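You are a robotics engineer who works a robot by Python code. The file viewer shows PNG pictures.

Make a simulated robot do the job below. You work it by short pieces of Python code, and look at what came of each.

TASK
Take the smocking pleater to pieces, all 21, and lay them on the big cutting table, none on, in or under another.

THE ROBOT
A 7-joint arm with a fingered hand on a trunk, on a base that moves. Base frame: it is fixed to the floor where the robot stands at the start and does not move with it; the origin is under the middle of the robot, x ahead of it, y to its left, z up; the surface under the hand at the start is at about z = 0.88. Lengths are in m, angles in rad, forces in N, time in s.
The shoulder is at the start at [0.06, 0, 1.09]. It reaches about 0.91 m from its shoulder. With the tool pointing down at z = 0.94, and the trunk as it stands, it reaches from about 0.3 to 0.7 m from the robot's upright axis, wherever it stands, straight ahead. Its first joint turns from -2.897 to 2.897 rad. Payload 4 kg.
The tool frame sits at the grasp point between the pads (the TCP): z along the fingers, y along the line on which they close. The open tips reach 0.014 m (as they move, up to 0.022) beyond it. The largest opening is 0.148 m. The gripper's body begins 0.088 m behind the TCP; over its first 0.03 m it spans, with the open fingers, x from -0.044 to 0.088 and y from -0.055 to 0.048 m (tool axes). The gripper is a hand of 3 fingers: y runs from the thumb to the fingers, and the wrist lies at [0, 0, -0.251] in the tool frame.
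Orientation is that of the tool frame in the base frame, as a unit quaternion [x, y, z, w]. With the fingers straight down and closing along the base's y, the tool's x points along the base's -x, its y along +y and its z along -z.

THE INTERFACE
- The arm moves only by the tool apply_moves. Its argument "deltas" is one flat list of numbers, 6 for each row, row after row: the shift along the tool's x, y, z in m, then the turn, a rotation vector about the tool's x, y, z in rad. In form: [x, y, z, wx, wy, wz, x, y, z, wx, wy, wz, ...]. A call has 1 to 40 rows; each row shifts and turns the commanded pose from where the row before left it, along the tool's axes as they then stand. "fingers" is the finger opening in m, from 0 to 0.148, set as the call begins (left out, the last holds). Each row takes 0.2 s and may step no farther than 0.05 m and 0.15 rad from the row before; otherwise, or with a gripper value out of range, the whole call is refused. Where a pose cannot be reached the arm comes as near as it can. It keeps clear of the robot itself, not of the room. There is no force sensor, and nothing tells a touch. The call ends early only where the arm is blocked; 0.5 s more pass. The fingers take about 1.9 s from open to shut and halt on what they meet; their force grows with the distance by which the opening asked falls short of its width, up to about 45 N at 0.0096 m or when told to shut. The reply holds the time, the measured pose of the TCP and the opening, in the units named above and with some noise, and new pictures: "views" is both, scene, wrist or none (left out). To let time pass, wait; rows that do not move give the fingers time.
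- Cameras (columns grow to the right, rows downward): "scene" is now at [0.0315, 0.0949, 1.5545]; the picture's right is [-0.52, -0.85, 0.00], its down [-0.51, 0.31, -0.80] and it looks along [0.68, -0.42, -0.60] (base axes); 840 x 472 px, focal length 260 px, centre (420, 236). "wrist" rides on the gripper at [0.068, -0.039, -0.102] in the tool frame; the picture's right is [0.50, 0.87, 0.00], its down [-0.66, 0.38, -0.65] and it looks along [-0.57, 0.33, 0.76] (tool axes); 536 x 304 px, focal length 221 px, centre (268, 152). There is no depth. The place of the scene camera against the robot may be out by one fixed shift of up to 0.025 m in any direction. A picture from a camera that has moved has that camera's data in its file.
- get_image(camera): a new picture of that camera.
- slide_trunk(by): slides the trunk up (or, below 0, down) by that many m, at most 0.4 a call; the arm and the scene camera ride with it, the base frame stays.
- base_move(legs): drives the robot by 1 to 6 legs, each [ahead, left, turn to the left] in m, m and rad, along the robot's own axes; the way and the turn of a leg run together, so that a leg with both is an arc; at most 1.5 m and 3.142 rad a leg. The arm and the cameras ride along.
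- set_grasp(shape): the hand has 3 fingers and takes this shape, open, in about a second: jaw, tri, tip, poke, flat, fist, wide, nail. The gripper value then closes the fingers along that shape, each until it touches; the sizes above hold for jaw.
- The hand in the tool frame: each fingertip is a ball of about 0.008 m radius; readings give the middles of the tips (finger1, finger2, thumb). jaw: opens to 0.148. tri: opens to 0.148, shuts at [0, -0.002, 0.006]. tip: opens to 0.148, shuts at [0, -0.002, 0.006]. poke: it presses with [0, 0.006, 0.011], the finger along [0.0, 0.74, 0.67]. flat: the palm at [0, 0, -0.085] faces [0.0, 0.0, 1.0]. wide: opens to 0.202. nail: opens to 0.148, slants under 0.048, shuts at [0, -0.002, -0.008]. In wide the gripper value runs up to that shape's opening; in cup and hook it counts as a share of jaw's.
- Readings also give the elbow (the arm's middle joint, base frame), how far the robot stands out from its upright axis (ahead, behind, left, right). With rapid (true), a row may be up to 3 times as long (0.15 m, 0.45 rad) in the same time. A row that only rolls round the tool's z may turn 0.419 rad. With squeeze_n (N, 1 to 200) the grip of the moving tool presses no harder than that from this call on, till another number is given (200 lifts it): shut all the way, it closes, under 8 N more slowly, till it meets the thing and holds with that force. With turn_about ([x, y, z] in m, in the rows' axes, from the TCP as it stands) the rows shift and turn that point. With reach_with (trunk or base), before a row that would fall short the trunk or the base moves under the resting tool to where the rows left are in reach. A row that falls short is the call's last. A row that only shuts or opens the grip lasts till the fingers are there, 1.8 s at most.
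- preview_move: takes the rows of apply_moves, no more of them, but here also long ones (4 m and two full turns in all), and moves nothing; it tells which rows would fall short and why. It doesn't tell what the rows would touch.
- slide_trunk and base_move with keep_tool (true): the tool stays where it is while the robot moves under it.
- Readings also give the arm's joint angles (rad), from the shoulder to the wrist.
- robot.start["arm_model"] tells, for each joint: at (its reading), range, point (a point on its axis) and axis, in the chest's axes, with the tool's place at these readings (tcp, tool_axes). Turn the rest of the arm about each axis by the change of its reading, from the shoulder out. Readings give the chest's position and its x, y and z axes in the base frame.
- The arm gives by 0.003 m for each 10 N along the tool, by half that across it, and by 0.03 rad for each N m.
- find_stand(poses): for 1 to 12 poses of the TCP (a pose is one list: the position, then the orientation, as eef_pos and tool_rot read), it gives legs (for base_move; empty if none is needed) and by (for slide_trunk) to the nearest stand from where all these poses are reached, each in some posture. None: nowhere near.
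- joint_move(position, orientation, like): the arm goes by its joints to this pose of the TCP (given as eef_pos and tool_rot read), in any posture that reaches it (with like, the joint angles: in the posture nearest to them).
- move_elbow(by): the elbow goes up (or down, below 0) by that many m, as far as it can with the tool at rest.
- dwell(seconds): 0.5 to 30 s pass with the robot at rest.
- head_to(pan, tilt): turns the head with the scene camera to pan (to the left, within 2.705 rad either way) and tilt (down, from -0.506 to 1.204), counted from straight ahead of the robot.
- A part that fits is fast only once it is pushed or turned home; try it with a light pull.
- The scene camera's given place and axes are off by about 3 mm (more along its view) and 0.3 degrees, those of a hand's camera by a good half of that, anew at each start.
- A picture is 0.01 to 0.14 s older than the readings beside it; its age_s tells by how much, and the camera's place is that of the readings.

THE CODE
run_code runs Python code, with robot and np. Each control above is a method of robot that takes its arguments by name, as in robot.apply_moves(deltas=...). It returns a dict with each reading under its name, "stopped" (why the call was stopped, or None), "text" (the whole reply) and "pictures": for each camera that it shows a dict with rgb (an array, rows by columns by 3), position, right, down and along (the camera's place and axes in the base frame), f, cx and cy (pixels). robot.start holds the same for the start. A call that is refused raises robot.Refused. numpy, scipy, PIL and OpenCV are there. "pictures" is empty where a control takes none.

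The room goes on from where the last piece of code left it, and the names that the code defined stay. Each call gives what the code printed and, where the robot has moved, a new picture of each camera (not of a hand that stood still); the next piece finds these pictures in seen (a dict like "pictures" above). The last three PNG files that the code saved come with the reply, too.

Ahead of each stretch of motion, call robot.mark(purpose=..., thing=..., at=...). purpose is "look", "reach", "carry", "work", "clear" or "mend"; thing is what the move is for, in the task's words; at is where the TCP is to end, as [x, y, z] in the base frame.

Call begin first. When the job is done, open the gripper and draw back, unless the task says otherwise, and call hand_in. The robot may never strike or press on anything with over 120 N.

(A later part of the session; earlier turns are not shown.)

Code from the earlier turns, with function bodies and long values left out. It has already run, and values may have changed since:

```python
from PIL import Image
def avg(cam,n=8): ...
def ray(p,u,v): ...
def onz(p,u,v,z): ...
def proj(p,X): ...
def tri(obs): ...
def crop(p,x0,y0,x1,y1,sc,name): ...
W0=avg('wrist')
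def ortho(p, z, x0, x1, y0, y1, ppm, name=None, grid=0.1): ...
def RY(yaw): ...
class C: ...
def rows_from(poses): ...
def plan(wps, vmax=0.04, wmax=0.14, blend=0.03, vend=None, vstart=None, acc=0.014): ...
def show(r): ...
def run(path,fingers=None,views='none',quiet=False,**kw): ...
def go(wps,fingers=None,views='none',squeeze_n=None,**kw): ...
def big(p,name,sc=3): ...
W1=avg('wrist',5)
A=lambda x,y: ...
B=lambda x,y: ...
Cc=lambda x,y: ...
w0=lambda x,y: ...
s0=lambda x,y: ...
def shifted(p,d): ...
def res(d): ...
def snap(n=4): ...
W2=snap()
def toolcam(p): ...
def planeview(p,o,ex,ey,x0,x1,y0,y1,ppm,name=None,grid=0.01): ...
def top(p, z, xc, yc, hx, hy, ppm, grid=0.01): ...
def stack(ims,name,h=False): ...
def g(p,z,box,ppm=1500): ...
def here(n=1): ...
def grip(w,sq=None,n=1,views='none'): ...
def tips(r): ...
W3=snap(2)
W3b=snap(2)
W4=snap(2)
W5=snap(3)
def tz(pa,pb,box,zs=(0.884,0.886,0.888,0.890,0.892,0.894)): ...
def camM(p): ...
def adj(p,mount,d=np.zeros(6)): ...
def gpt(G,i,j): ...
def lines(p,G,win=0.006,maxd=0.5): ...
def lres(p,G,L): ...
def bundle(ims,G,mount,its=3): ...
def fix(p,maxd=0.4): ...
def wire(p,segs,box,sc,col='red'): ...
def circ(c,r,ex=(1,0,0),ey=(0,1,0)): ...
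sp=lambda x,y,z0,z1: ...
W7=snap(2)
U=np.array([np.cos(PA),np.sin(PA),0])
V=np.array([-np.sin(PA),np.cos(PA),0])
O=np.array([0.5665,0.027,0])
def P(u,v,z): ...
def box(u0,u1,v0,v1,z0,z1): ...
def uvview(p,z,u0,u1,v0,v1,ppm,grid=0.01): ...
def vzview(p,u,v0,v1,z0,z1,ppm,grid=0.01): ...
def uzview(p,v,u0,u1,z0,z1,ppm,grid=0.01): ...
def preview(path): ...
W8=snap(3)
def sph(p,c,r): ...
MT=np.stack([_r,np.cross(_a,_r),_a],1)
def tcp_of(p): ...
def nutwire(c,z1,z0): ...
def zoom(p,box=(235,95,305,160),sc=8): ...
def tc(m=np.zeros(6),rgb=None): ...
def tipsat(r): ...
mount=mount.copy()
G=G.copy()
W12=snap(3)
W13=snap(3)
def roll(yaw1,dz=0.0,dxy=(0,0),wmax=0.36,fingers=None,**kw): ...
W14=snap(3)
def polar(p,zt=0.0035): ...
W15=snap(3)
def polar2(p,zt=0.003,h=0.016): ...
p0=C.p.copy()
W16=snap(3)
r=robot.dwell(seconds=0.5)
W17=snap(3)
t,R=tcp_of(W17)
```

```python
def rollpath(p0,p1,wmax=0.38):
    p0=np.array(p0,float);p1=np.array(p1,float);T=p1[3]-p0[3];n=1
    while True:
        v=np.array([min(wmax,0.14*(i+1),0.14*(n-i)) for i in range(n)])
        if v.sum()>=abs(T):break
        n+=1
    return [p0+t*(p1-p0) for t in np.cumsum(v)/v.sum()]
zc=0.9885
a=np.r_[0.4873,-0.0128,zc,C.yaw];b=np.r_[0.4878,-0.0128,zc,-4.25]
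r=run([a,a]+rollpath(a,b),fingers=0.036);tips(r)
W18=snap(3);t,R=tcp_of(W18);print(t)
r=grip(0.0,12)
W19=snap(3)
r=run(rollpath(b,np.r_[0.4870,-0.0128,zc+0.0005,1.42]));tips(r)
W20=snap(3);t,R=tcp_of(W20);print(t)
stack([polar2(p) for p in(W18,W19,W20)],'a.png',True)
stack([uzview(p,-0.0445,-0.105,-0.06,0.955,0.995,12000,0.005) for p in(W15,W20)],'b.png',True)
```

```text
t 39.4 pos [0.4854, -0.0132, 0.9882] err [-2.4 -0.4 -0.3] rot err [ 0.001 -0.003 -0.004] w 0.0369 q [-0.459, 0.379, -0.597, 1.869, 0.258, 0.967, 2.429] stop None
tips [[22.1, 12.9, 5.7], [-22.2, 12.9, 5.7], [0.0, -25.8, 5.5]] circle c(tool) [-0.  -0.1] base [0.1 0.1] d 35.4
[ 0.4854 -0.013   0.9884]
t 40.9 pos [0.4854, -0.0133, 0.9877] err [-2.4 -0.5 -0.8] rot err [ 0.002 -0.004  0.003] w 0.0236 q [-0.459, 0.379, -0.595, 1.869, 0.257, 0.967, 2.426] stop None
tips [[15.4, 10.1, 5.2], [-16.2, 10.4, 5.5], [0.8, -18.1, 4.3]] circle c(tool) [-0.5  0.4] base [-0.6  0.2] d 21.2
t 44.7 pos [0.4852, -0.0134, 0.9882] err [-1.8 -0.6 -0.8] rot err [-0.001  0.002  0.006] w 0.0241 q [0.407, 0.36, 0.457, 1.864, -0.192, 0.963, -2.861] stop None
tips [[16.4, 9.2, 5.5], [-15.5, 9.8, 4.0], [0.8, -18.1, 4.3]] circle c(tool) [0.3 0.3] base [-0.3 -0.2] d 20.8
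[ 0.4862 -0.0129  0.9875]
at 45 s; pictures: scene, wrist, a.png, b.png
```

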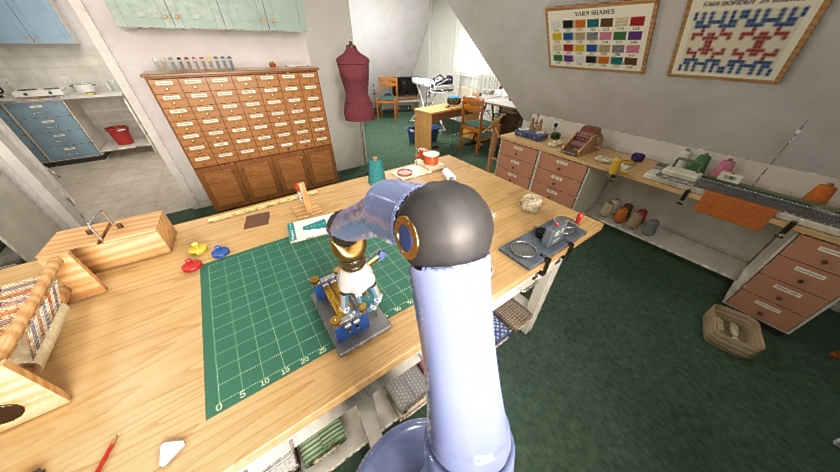

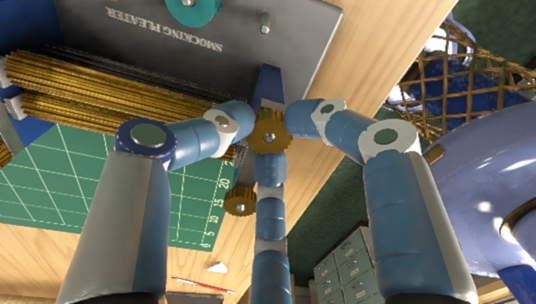

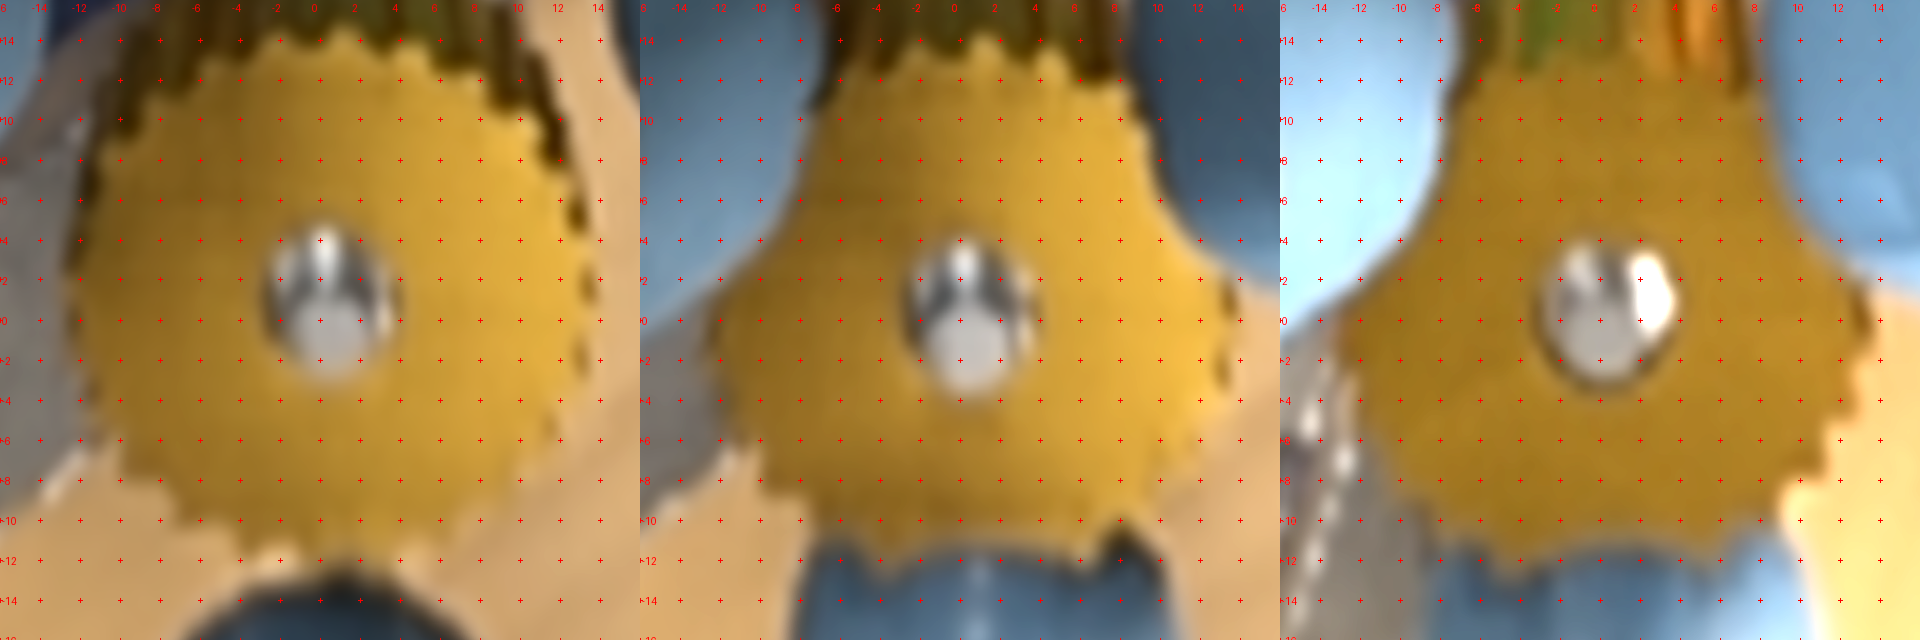

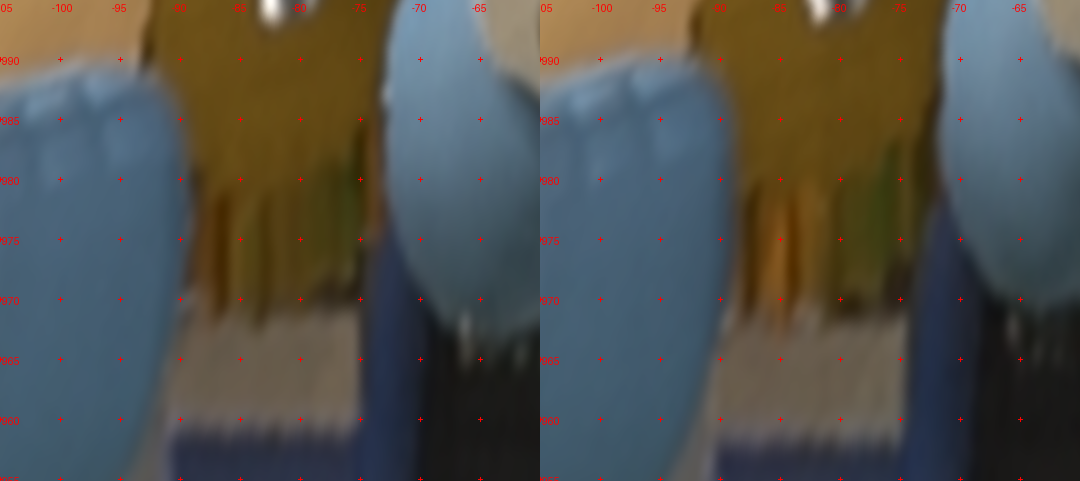

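```python
def stroke(xy,zg,rise,y0=-4.25,y1=1.42,off0=(0.0008,0.0),sq=12,back=True):
    a=np.r_[xy,zg,C.yaw];b=np.r_[xy[0]+off0[0],xy[1]+off0[1],zg,y0]
    if back: r=run([a,a]+rollpath(a,b),fingers=0.036)
    r=grip(0.0,sq)
    r=run(rollpath(b,np.r_[xy,zg+rise,y1]));tips(r)
    p=snap(3);t,R=tcp_of(p);print('tcp',t,'dz',round((t[2]-C.p[2])*1000,1));return p
W21=stroke((0.4872,-0.0128),0.988,0.004)
stack([polar2(p) for p in(W15,W20,W21)],'a.png',True)
```

```text
t 48.9 pos [0.4869, -0.0127, 0.9863] err [-1.1  0.1 -1.7] rot err [0.    0.    0.003] w 0.0356 q [-0.459, 0.382, -0.6, 1.866, 0.26, 0.969, 2.423] stop None
t 50.0 pos [0.4869, -0.0124, 0.9862] err [-1.1  0.4 -1.8] rot err [ 0.002 -0.001  0.007] w 0.0189 q [-0.459, 0.382, -0.599, 1.868, 0.258, 0.969, 2.419] stop None
tips [[15.7, 9.4, 6.3], [-16.6, 10.4, 6.2], [-0.1, -17.2, 5.6]] circle c(tool) [-0.7  1.2] base [-1.4  0.1] d 20.7
t 53.8 pos [0.4889, -0.0124, 0.9876] err [ 1.7  0.4 -4.4] rot err [-0.001  0.002  0.006] w 0.0179 q [0.398, 0.358, 0.447, 1.857, -0.185, 0.97, -2.868] stop None
tips [[15.7, 9.4, 6.3], [-16.0, 8.4, 5.8], [0.3, -17.4, 6.0]] circle c(tool) [0.1 0.5] base [-0.5 -0. ] d 19.9
tcp [ 0.4877 -0.012   0.9891] dz -2.9
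at 54 s; pictures: scene, wrist, a.png
```

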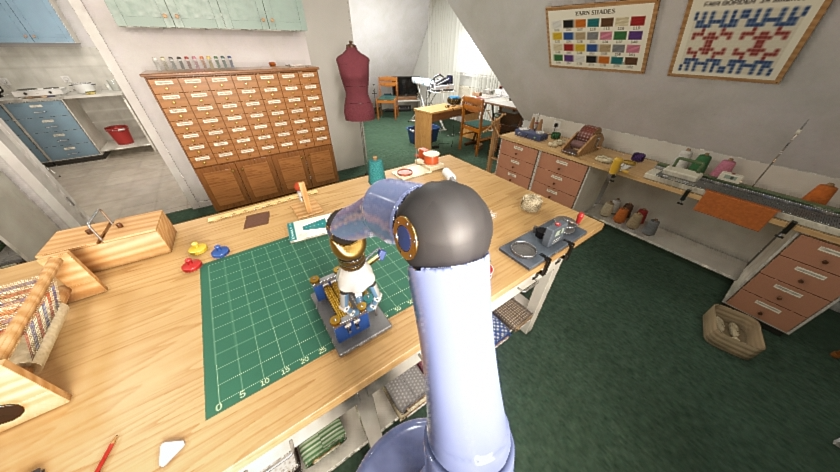

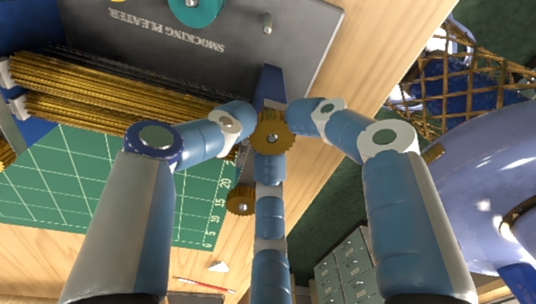

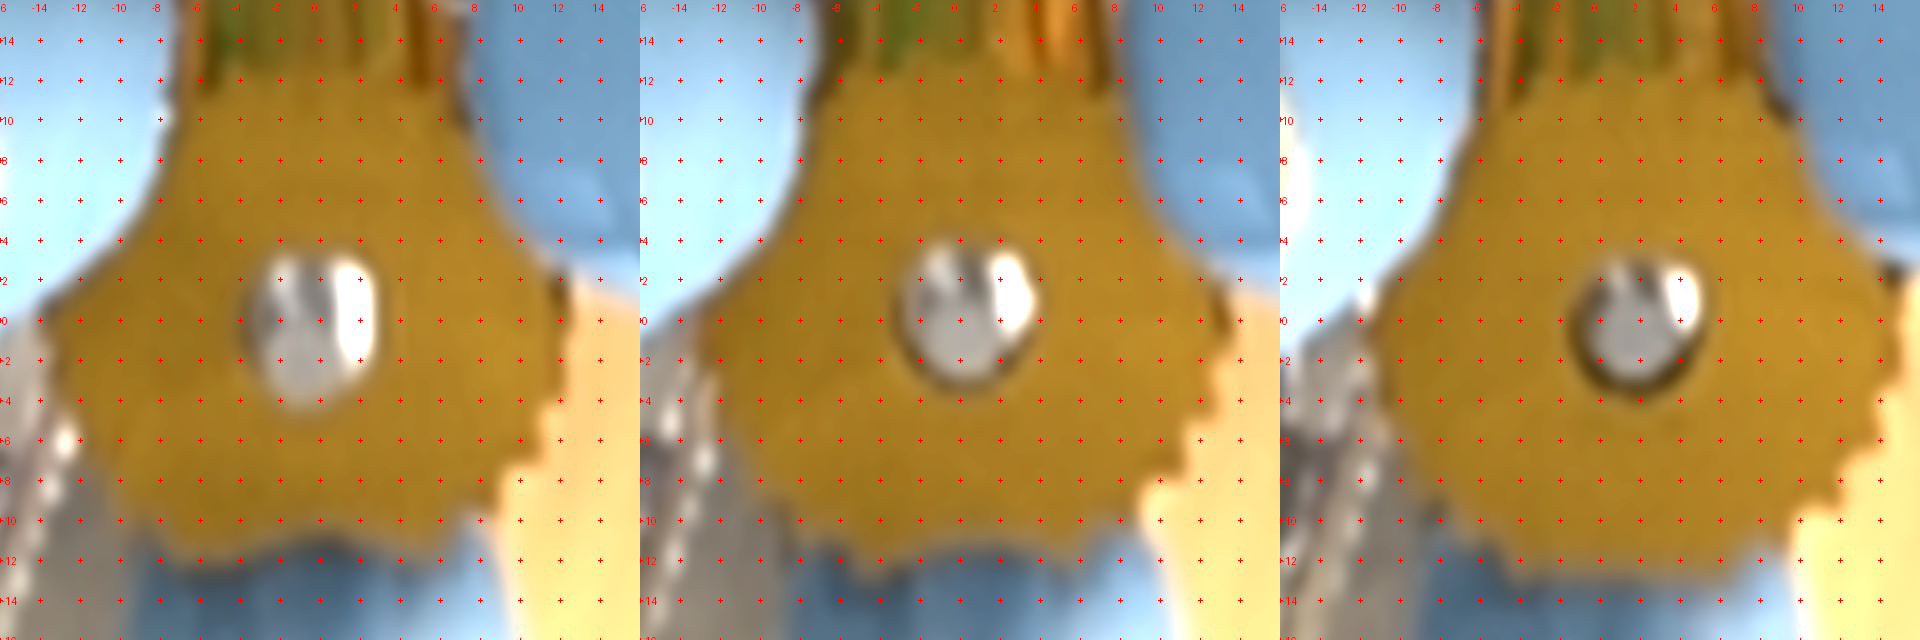

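```python
W22=stroke((0.4862,-0.0131),0.9888,0.004,y0=-4.8,y1=1.45)
stack([polar2(p) for p in(W20,W21,W22)],'a.png',True)
```

```text
t 58.3 pos [0.4862, -0.0128, 0.9868] err [-0.8  0.3 -2. ] rot err [ 0.003 -0.    -0.004] w 0.0354 q [-0.55, 0.407, -0.719, 1.868, 0.323, 0.984, 2.922] stop None
t 59.4 pos [0.4865, -0.0127, 0.9868] err [-0.5  0.4 -2. ] rot err [ 0.006 -0.     0.003] w 0.0194 q [-0.548, 0.407, -0.717, 1.868, 0.321, 0.984, 2.918] stop None
tips [[15.3, 9.1, 6.4], [-17.1, 10.3, 6.7], [0.2, -19.0, 6.5]] circle c(tool) [-1.3 -0.1] base [0.2 1.2] d 21.9
t 63.7 pos [0.4859, -0.0132, 0.9888] err [-0.3 -0.1 -4. ] rot err [-0.001  0.004  0.013] w 0.0191 q [0.398, 0.353, 0.443, 1.862, -0.182, 0.969, -2.906] stop None
tips [[15.3, 9.1, 6.4], [-16.0, 9.0, 6.5], [-0.2, -17.3, 6.1]] circle c(tool) [-0.3  0.5] base [-0.5  0.4] d 19.6
tcp [ 0.4854 -0.0134  0.9897] dz -3.1
at 64 s; pictures: scene, wrist, a.png
```

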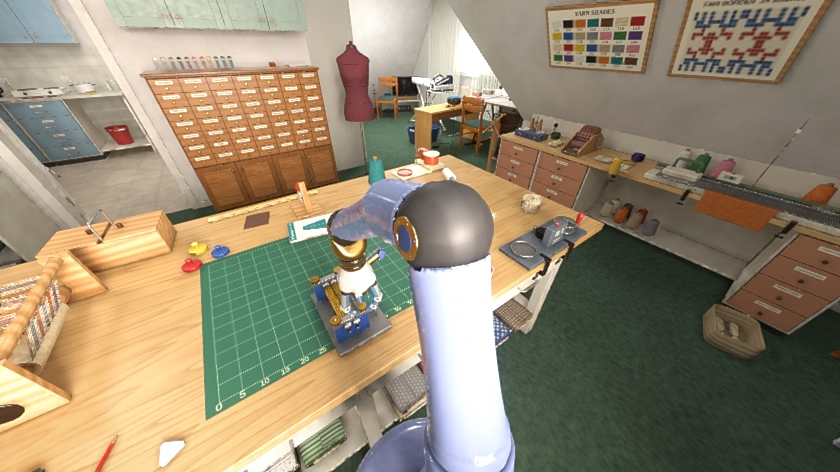

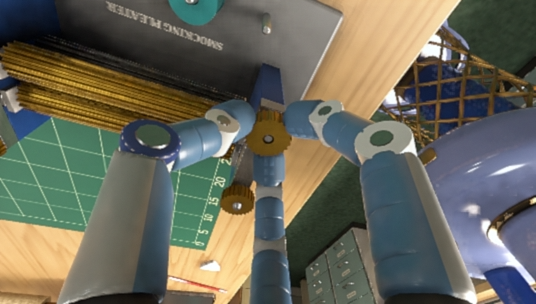

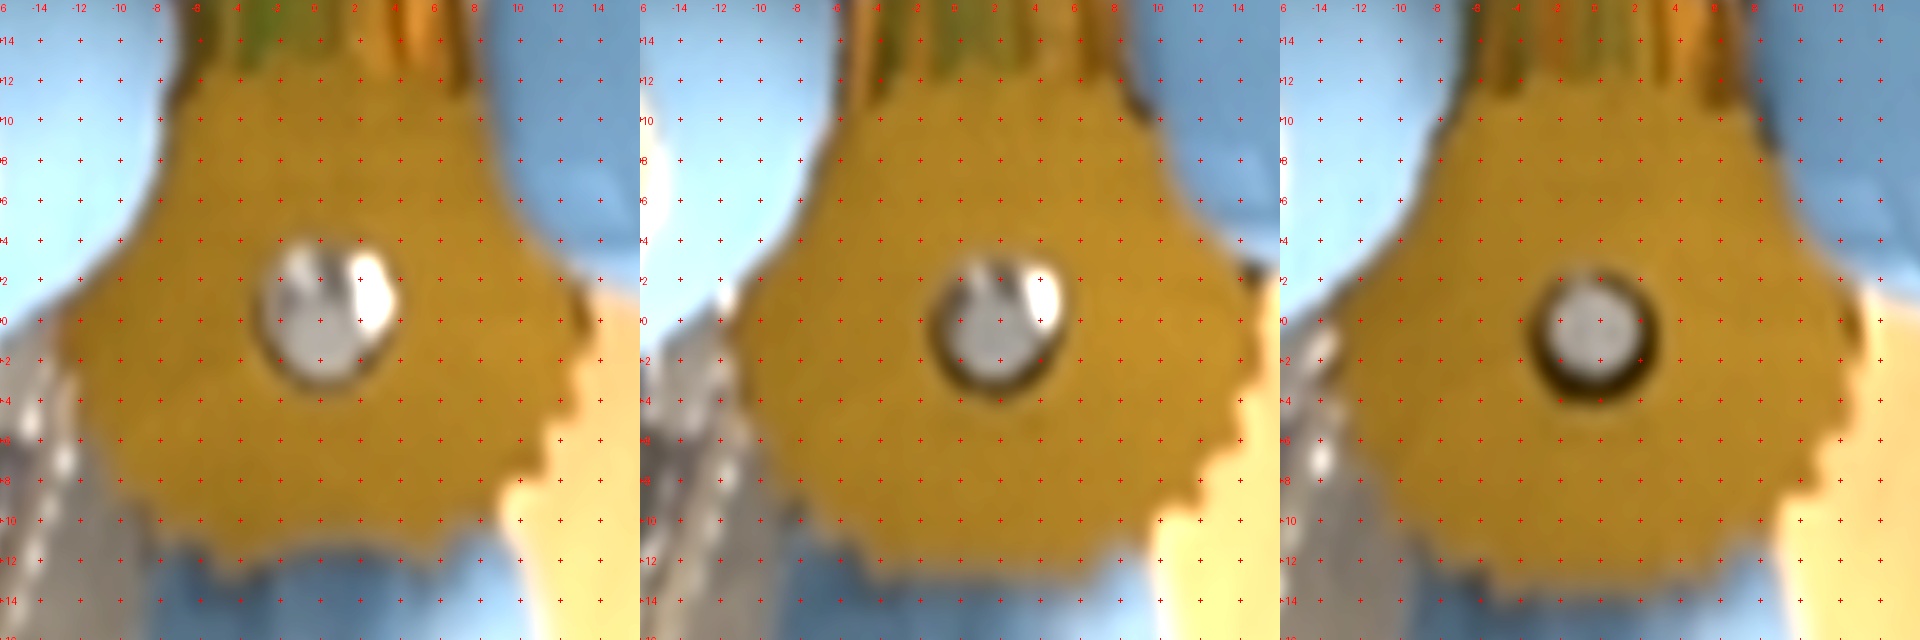

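```python
def stroke(xy,zg,rise=0.004,y0=-4.8,y1=1.45,off0=(0.0003,0.0),sq=12,back=True):
    a=np.r_[xy,zg,C.yaw];b=np.r_[xy[0]+off0[0],xy[1]+off0[1],zg,y0]
    if back: r=run([a,a]+rollpath(a,b),fingers=0.036,quiet=True)
    r0=run(here(),fingers=0.0,squeeze_n=sq,quiet=True);tips(r0)
    r=run(rollpath(b,np.r_[xy,zg+rise,y1]),quiet=True);tips(r)
    p=snap(3);t,R=tcp_of(p);p['dz']=(t[2]-C.p[2])*1000;p['dzr']=(r['eef_pos'][2]-C.p[2])*1000
    print('t',r['t'],'tcp',t,'dz',round(p['dz'],1),'read',round(p['dzr'],1),'q7',r0['joint angles'][6],r['joint angles'][6]);return p
NS=[];zg=0.9888
for i in range(3):
    zg+=0.001
    p=stroke((0.4863,-0.0130),zg);NS.append(p)
    if p['dz']+p['dzr']>-4.2:break
stack([polar2(p) for p in NS],'a.png',True)
```

```text
tips [[14.8, 9.2, 5.7], [-16.0, 10.3, 4.6], [0.3, -17.5, 6.2]] circle c(tool) [-0.9  0.5] base [-0.4  1. ] d 20.0
tips [[15.8, 7.8, 4.8], [-16.2, 9.1, 4.5], [0.3, -17.5, 6.2]] circle c(tool) [-0.5  0.4] base [-0.3  0.6] d 19.8
t 74.5 tcp [ 0.4851 -0.0128  0.9916] dz -2.2 read -1.7 q7 2.915 -2.906
at 74 s; pictures: scene, wrist, a.png
```

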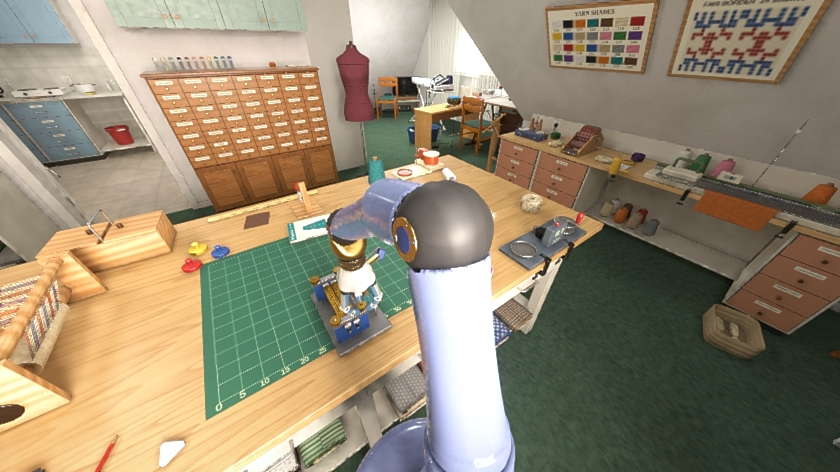

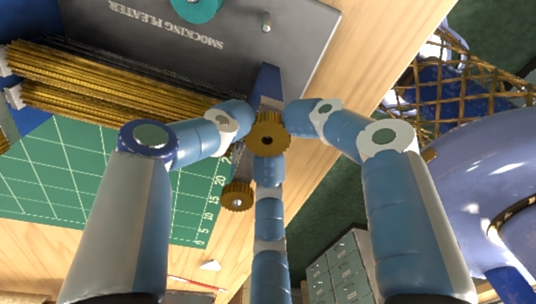

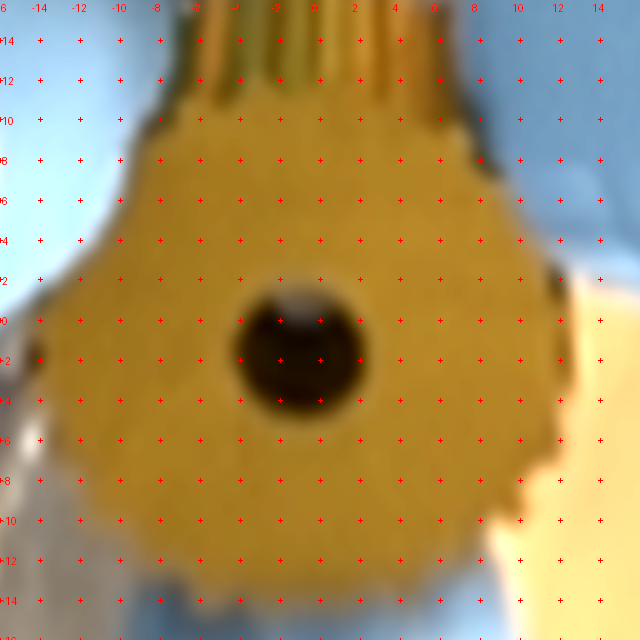

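```python
robot.mark(purpose='carry',thing='near right thumb nut',at=[0.545,-0.285,0.898])
r=go([(0.4863,-0.0130,1.015,C.yaw)],vmax=0.008,acc=0.003,vend=0.004);tips(r)
W23=snap(3);print(tcp_of(W23)[0]);stack([polar2(W23),zoom(W23,(215,60,325,170),6)],'a.png',True)
```

```text
t 75.9 pos [0.4871, -0.0139, 1.0125] err [ 0.8 -0.9 -2.5] rot err [-0.001 -0.001  0.005] w 0.0221 q [0.396, 0.316, 0.438, 1.831, -0.157, 1.028, -2.92] stop None
tips [[15.8, 7.8, 4.8], [-16.2, 9.1, 4.5], [0.3, -17.5, 6.2]] circle c(tool) [-0.5  0.4] base [-0.3  0.6] d 19.8
[ 0.4855 -0.0142  1.0134]
at 76 s; pictures: scene, wrist, a.png
```

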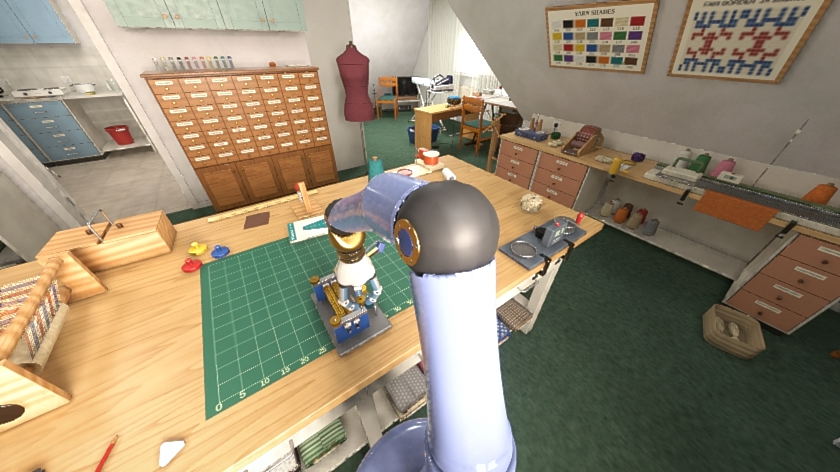

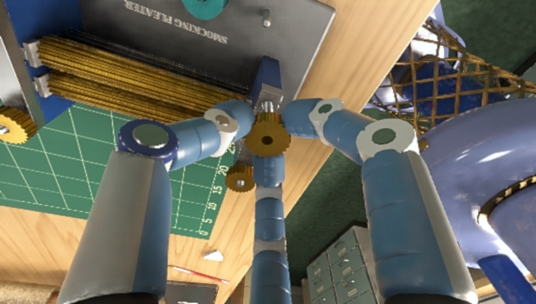

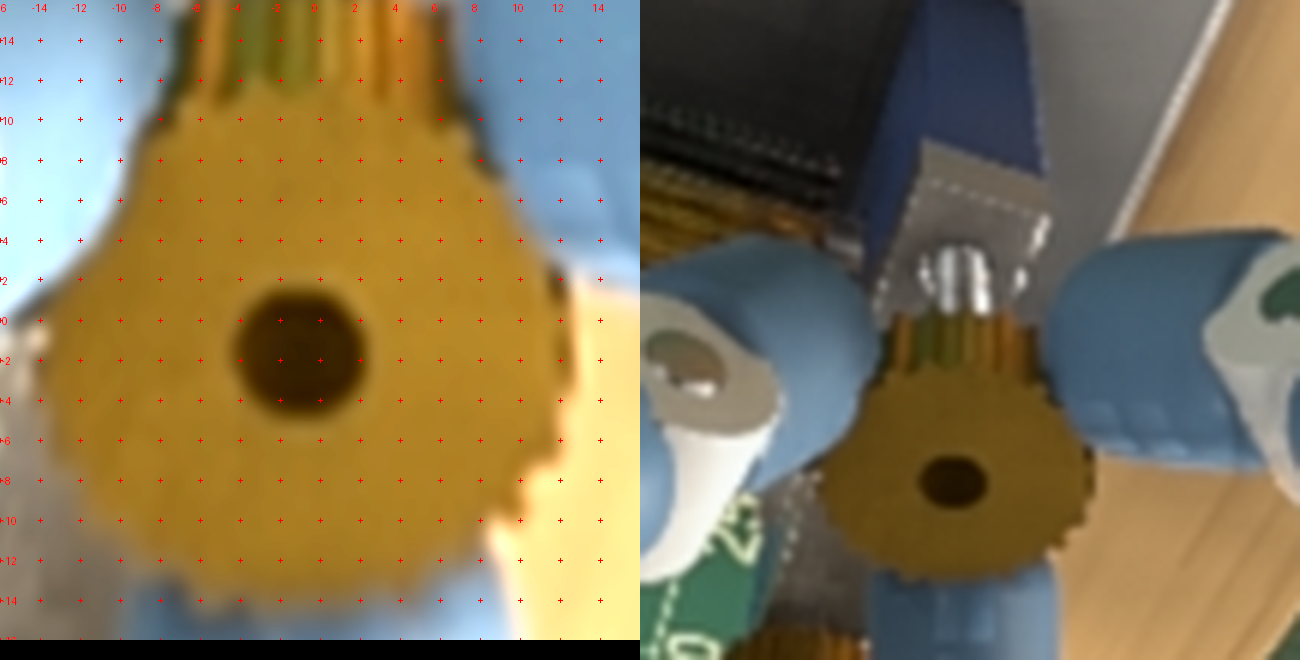

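```python
r=go([(0.495,-0.08,1.02,0.9),(0.545,-0.28,0.98,-0.6),(0.545,-0.28,0.905,-1.2),(0.545,-0.28,0.8955,-1.2)],blend=[0.03,0.05,0.004],wmax=0.147,vend=0.005,acc=0.012);tips(r)
W24=snap(2);print(tcp_of(W24)[0])
robot.mark(purpose='clear',thing='near right thumb nut',at=list(C.p))
r=grip(0.038)
W25=snap(2);print(tcp_of(W25)[0]);stack([polar2(W23),polar2(W24),polar2(W25)],'a.png',True)
stack([uvview(W23,0.973,-0.1,-0.065,-0.055,-0.02,16000,0.005)],'b.png')
```

```text
t 80.7 pos [0.5456, -0.281, 0.8948] err [ 0.6 -1.  -0.7] rot err [-0.002 -0.003  0.006] w 0.0221 q [0.403, 0.826, -0.197, 1.339, 0.175, 0.991, -1.012] stop None
tips [[16.7, 8.0, 4.7], [-16.2, 9.1, 4.5], [0.2, -19.5, 5.5]] circle c(tool) [-0.1 -0.6] base [-0.6 -0.3] d 21.7
[ 0.5449 -0.2822  0.8954]
t 82.3 pos [0.5453, -0.2797, 0.8941] err [ 0.3  0.3 -1.4] rot err [ 0.     0.    -0.001] w 0.0379 q [0.401, 0.827, -0.199, 1.339, 0.175, 0.991, -1.005] stop None
tips [[15.8, 8.6, 2.2], [-16.7, 9.8, 2.2], [0.1, -22.0, 3.6]] circle c(tool) [-0.9 -2.2] base [-1.7 -1.6] d 23.7
[ 0.5451 -0.2819  0.8945]
at 82 s; pictures: scene, wrist, a.png, b.png
```

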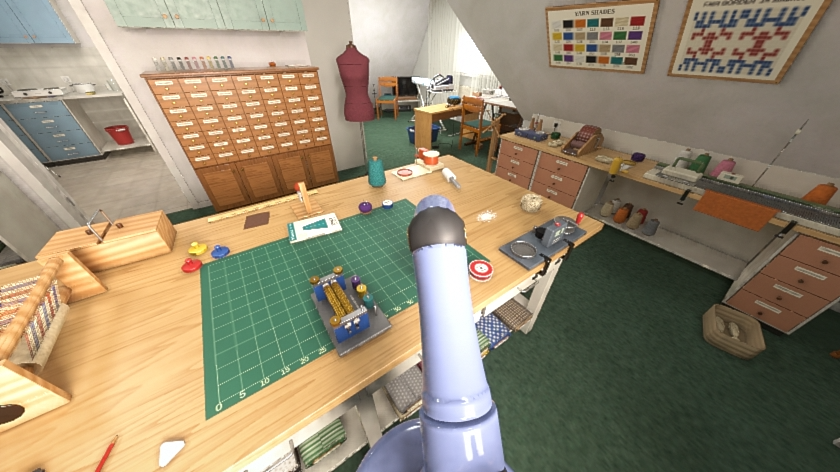

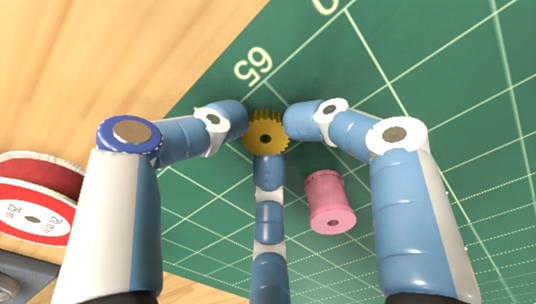

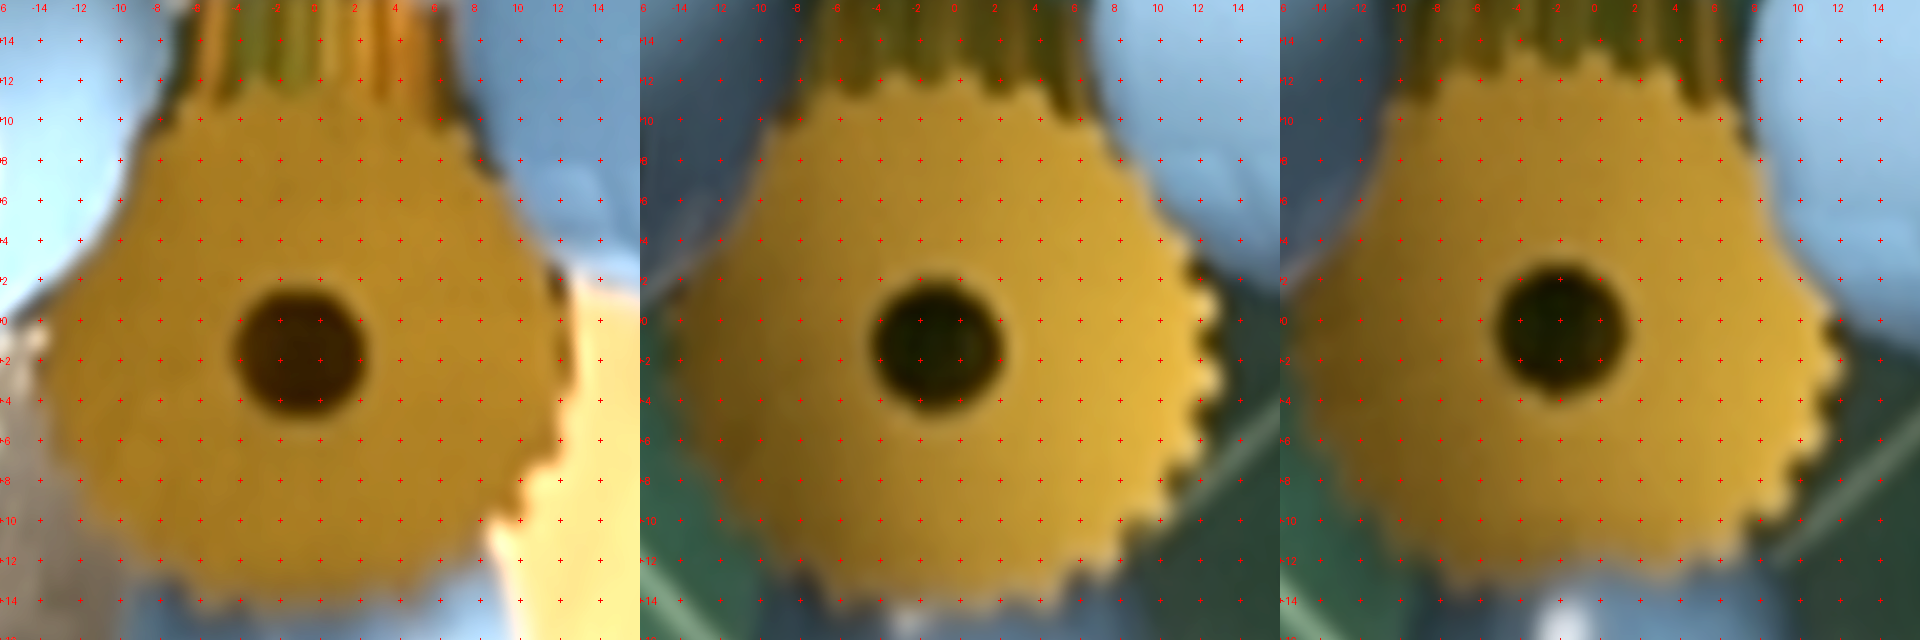

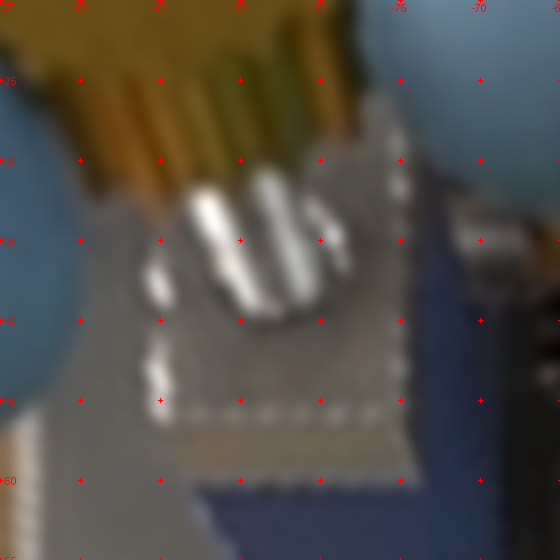

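```python
r=run([(0.545,-0.28,0.898,-1.2),(0.545,-0.28,0.902,-1.2),(0.545,-0.28,0.908,-1.2)],fingers=0.038);tips(r)
W26=snap(2);print(tcp_of(W26)[0])
stack([uvview(p,0.8915,-0.065,-0.015,-0.335,-0.285,10000) for p in (W24,W25,W26)],'a.png',True)
```

```text
t 83.6 pos [0.5449, -0.2797, 0.9069] err [-0.1  0.3 -1.1] rot err [-0.002  0.001 -0.001] w 0.038 q [0.401, 0.808, -0.201, 1.332, 0.171, 1.018, -1.002] stop None
tips [[23.3, 13.1, 5.8], [-24.0, 12.5, 6.5], [0.5, -26.6, 6.6]] circle c(tool) [-0.2  0.2] base [ 0.2 -0.1] d 37.6
[ 0.5452 -0.2823  0.9079]
at 84 s; pictures: scene, wrist, a.png
```

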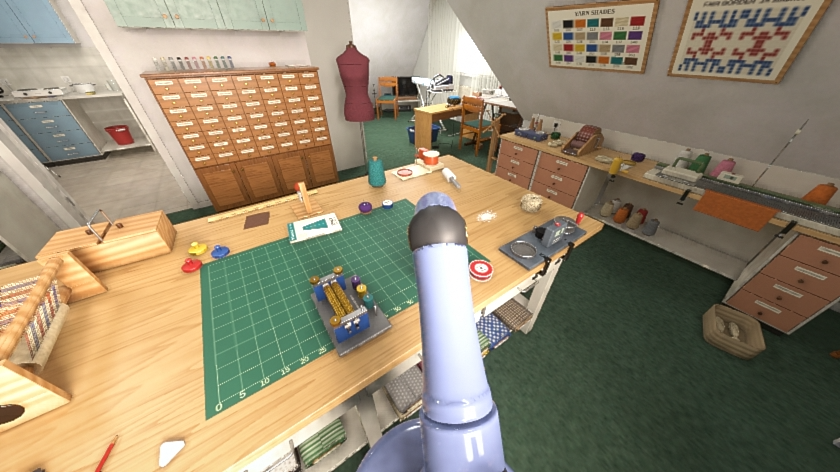

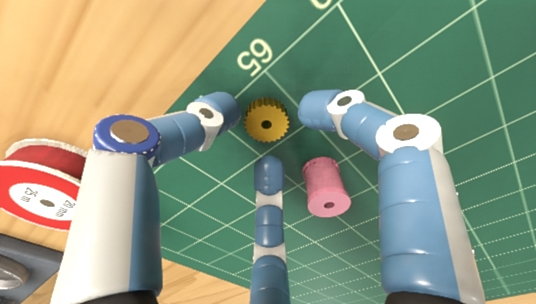

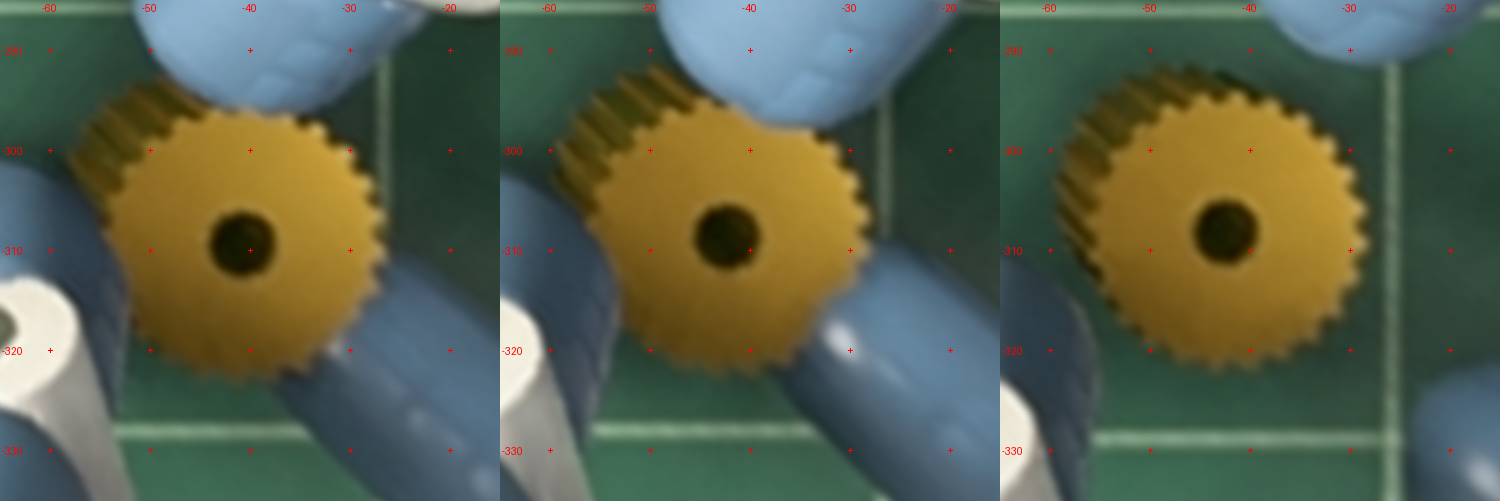

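```python
CAL=[W0,W1,W2,W3,W4,W5,W7,W8,W12,W14,W15,W23,W26]
G,mount,D=bundle(CAL,G,mount)
# keep the height gauge found from the fingertips
dz=G[5]-0.8812;mount[:3]+=MT.T@np.array([0,0,dz]);G[5]-=dz
AW={id(p):adj(p,mount,d) for p,d in zip(CAL,D)};print(mount*1000,G)
ims=[]
for (u,v) in((-0.083,0.036),(0.087,-0.036),(0.087,0.036)):
    row=[uvview(p,0.9843,u-0.02,u+0.02,v-0.02,v+0.02,7500) for p in(W1,W2,W12,W14,W23,W15)];stack(row,'t.png',True);ims.append(Image.open('t.png').copy())
stack(ims,'a.png')
path=plan([(0.545,-0.28,0.94,-1.2),(0.52,-0.13,1.03,-2.6),(0.4817,0.0588,1.03,-4.6),(0.4817,0.0588,1.008,-5.0)],wmax=0.147,blend=[0.02,0.08,0.02],acc=0.02,vend=0.01)
print(len(path));preview(path)
```

```text
[139, 335, 221, 117, 222, 379, 336, 136, 103, 266, 100, 88, 290] [np.float64(0.09), np.float64(0.1), np.float64(0.08), np.float64(0.06), np.float64(0.1), np.float64(0.12), np.float64(0.11), np.float64(0.13), np.float64(0.11), np.float64(0.14), np.float64(0.07), np.float64(0.1), np.float64(0.11)]
G [ 0.5122 -0.1237  0.0631  0.0462  0.0471  0.8844] mount [-0.7386  1.1539  0.9554  1.0994 -1.6416  2.1563] sd [0.3566 0.3332 1.7971 0.1001 0.0946 1.7675 0.3622 1.1496 1.3119 1.0301
 1.3965 1.5395]
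[[-0.2638 -0.0642  0.2253 -0.7477  0.5676 -0.5451]
 [ 0.1962  0.6249 -0.4621  1.0258 -0.609   1.6639]
 [ 0.212  -0.346  -0.0127 -0.889   0.2057  0.0617]
 [ 0.8113 -0.1119 -0.2981  0.1015  1.5801 -0.571 ]
 [-0.4898  0.1595  0.5735  0.769  -0.5131  1.0297]
 [ 0.0366 -0.2358 -0.3334 -0.382   0.0999 -0.0064]
 [ 0.7958  0.5846  0.4065  0.9986 -1.4618 -0.2785]
 [ 0.3612 -0.0523  0.2428  1.4562 -1.5395 -0.3963]
 [-0.1977 -0.8114 -0.1532  1.126   0.7788 -0.1633]
 [-0.7872 -0.1736  0.1247 -0.4413  0.6605 -3.1174]
 [-0.2486  0.043  -0.0165 -0.6334  2.0873 -0.2255]
 [-0.0484  0.0438  0.1761  0.082   0.358  -0.0136]
 [-0.3772  0.3393 -0.4727  1.2708 -0.0661 -0.1301]]
[-0.7386 -0.9624  3.4     1.0994 -1.6416  2.1563] [ 0.5122 -0.1237  0.0631  0.0462  0.0471  0.8812]
28
every row is in reach
fingertips at the last pose, as now bent (base frame): [[0.462, 0.039, 1.001], [0.476, 0.085, 1.001], [0.507, 0.051, 1.001]]
at 84 s; pictures: scene, wrist, t.png, a.png
```

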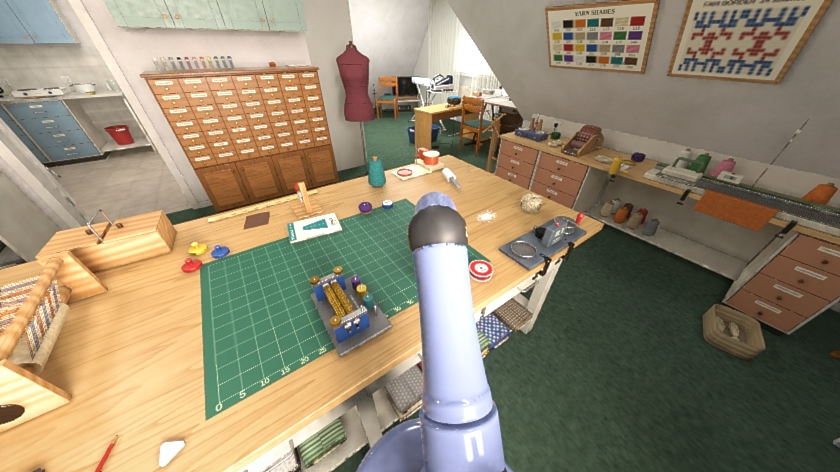

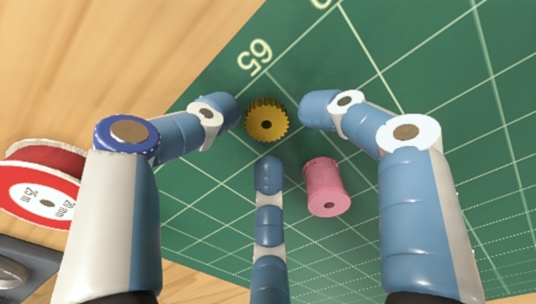

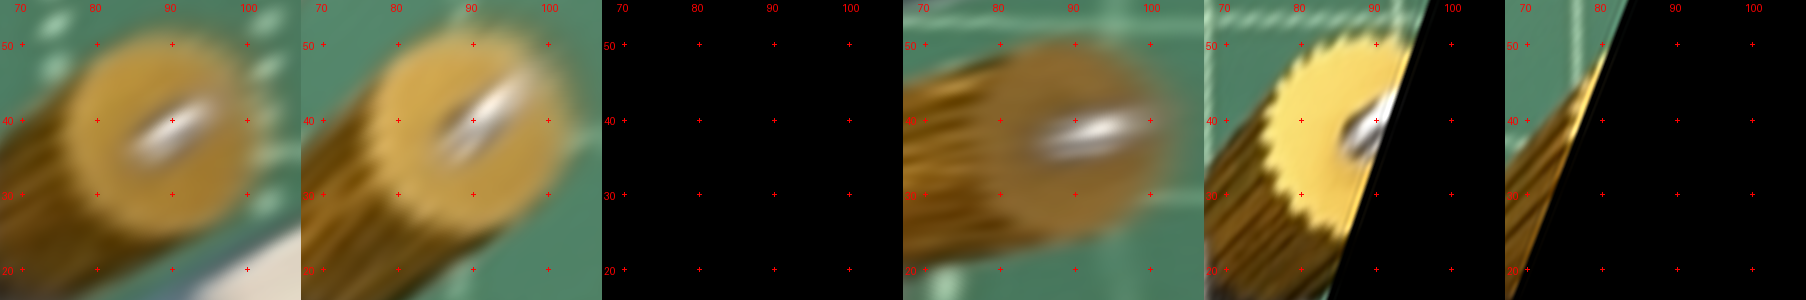

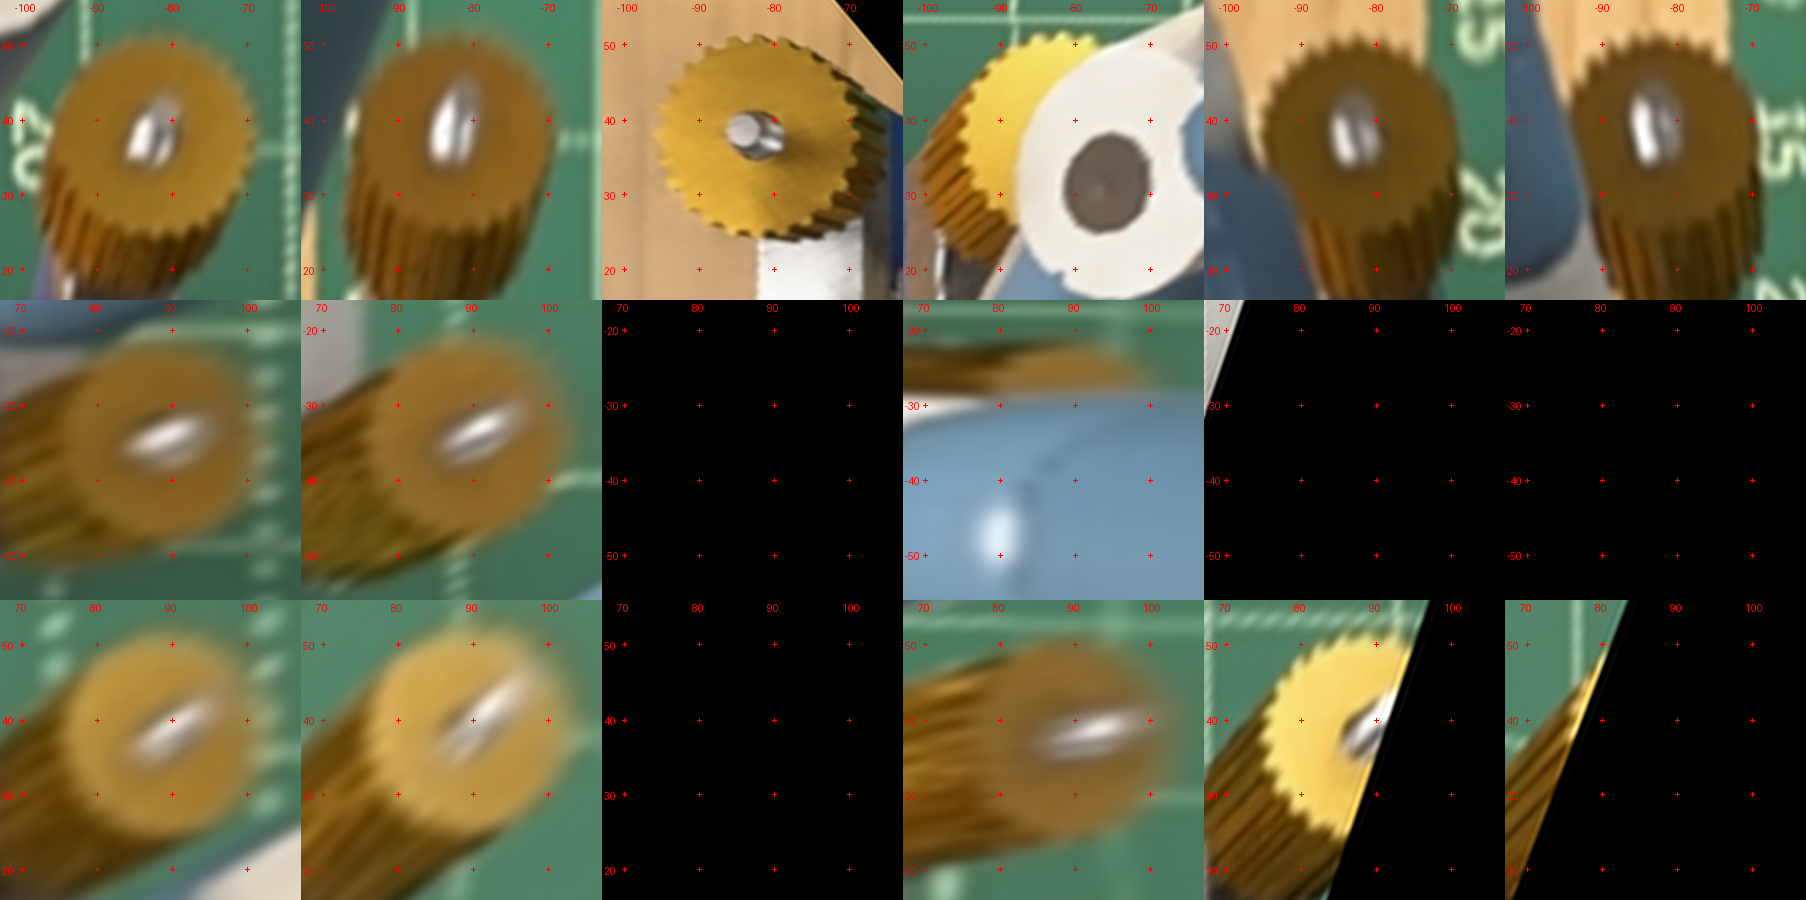

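```python
O=O+0.0028*U+0.0013*V
nNR=P(-0.085,-0.0362,0);nNL=P(-0.085,0.0362,0);nFR=P(0.085,-0.0362,0);nFL=P(0.085,0.0362,0);print(O,nNR,nNL,nFR,nFL)
robot.mark(purpose='reach',thing='near left thumb nut',at=[nNL[0],nNL[1],0.988])
x,y=nNL[:2]+[0.0008,0.0003]
path=plan([(0.545,-0.28,0.94,-1.2),(0.52,-0.13,1.03,-2.7),(x,y,1.03,-4.8),(x,y,1.008,-5.0)],wmax=0.147,blend=[0.02,0.08,0.015],acc=0.02,vend=0.012)
path=list(path)+[(x,y,z,-5.0) for z in(1.000,0.994,0.990,0.9882)]
r=run(path,fingers=0.038)
def nutcheck(name='a.png'):
    p=snap(3);t,R=tcp_of(p);print('tcp',t,fix(p)['nl']);stack([polar2(p,0.0035),zoom(p,(170,40,370,200),4)],name,True);return p
W27=nutcheck()
```

```text
[0.5692 0.0285 0.    ] [ 0.4867 -0.0131  0.    ] [0.4821 0.0591 0.    ] [ 0.6564 -0.0022  0.    ] [0.6517 0.0701 0.    ]
t 90.2 pos [0.4825, 0.0578, 0.9874] err [-0.4 -1.6 -0.8] rot err [-0.004 -0.001  0.001] w 0.0381 q [-1.089, 0.738, -1.337, 1.869, 0.78, 1.192, 2.909] stop None
tcp [0.4818 0.0578 0.9884] 158
at 90 s; pictures: scene, wrist, a.png
```

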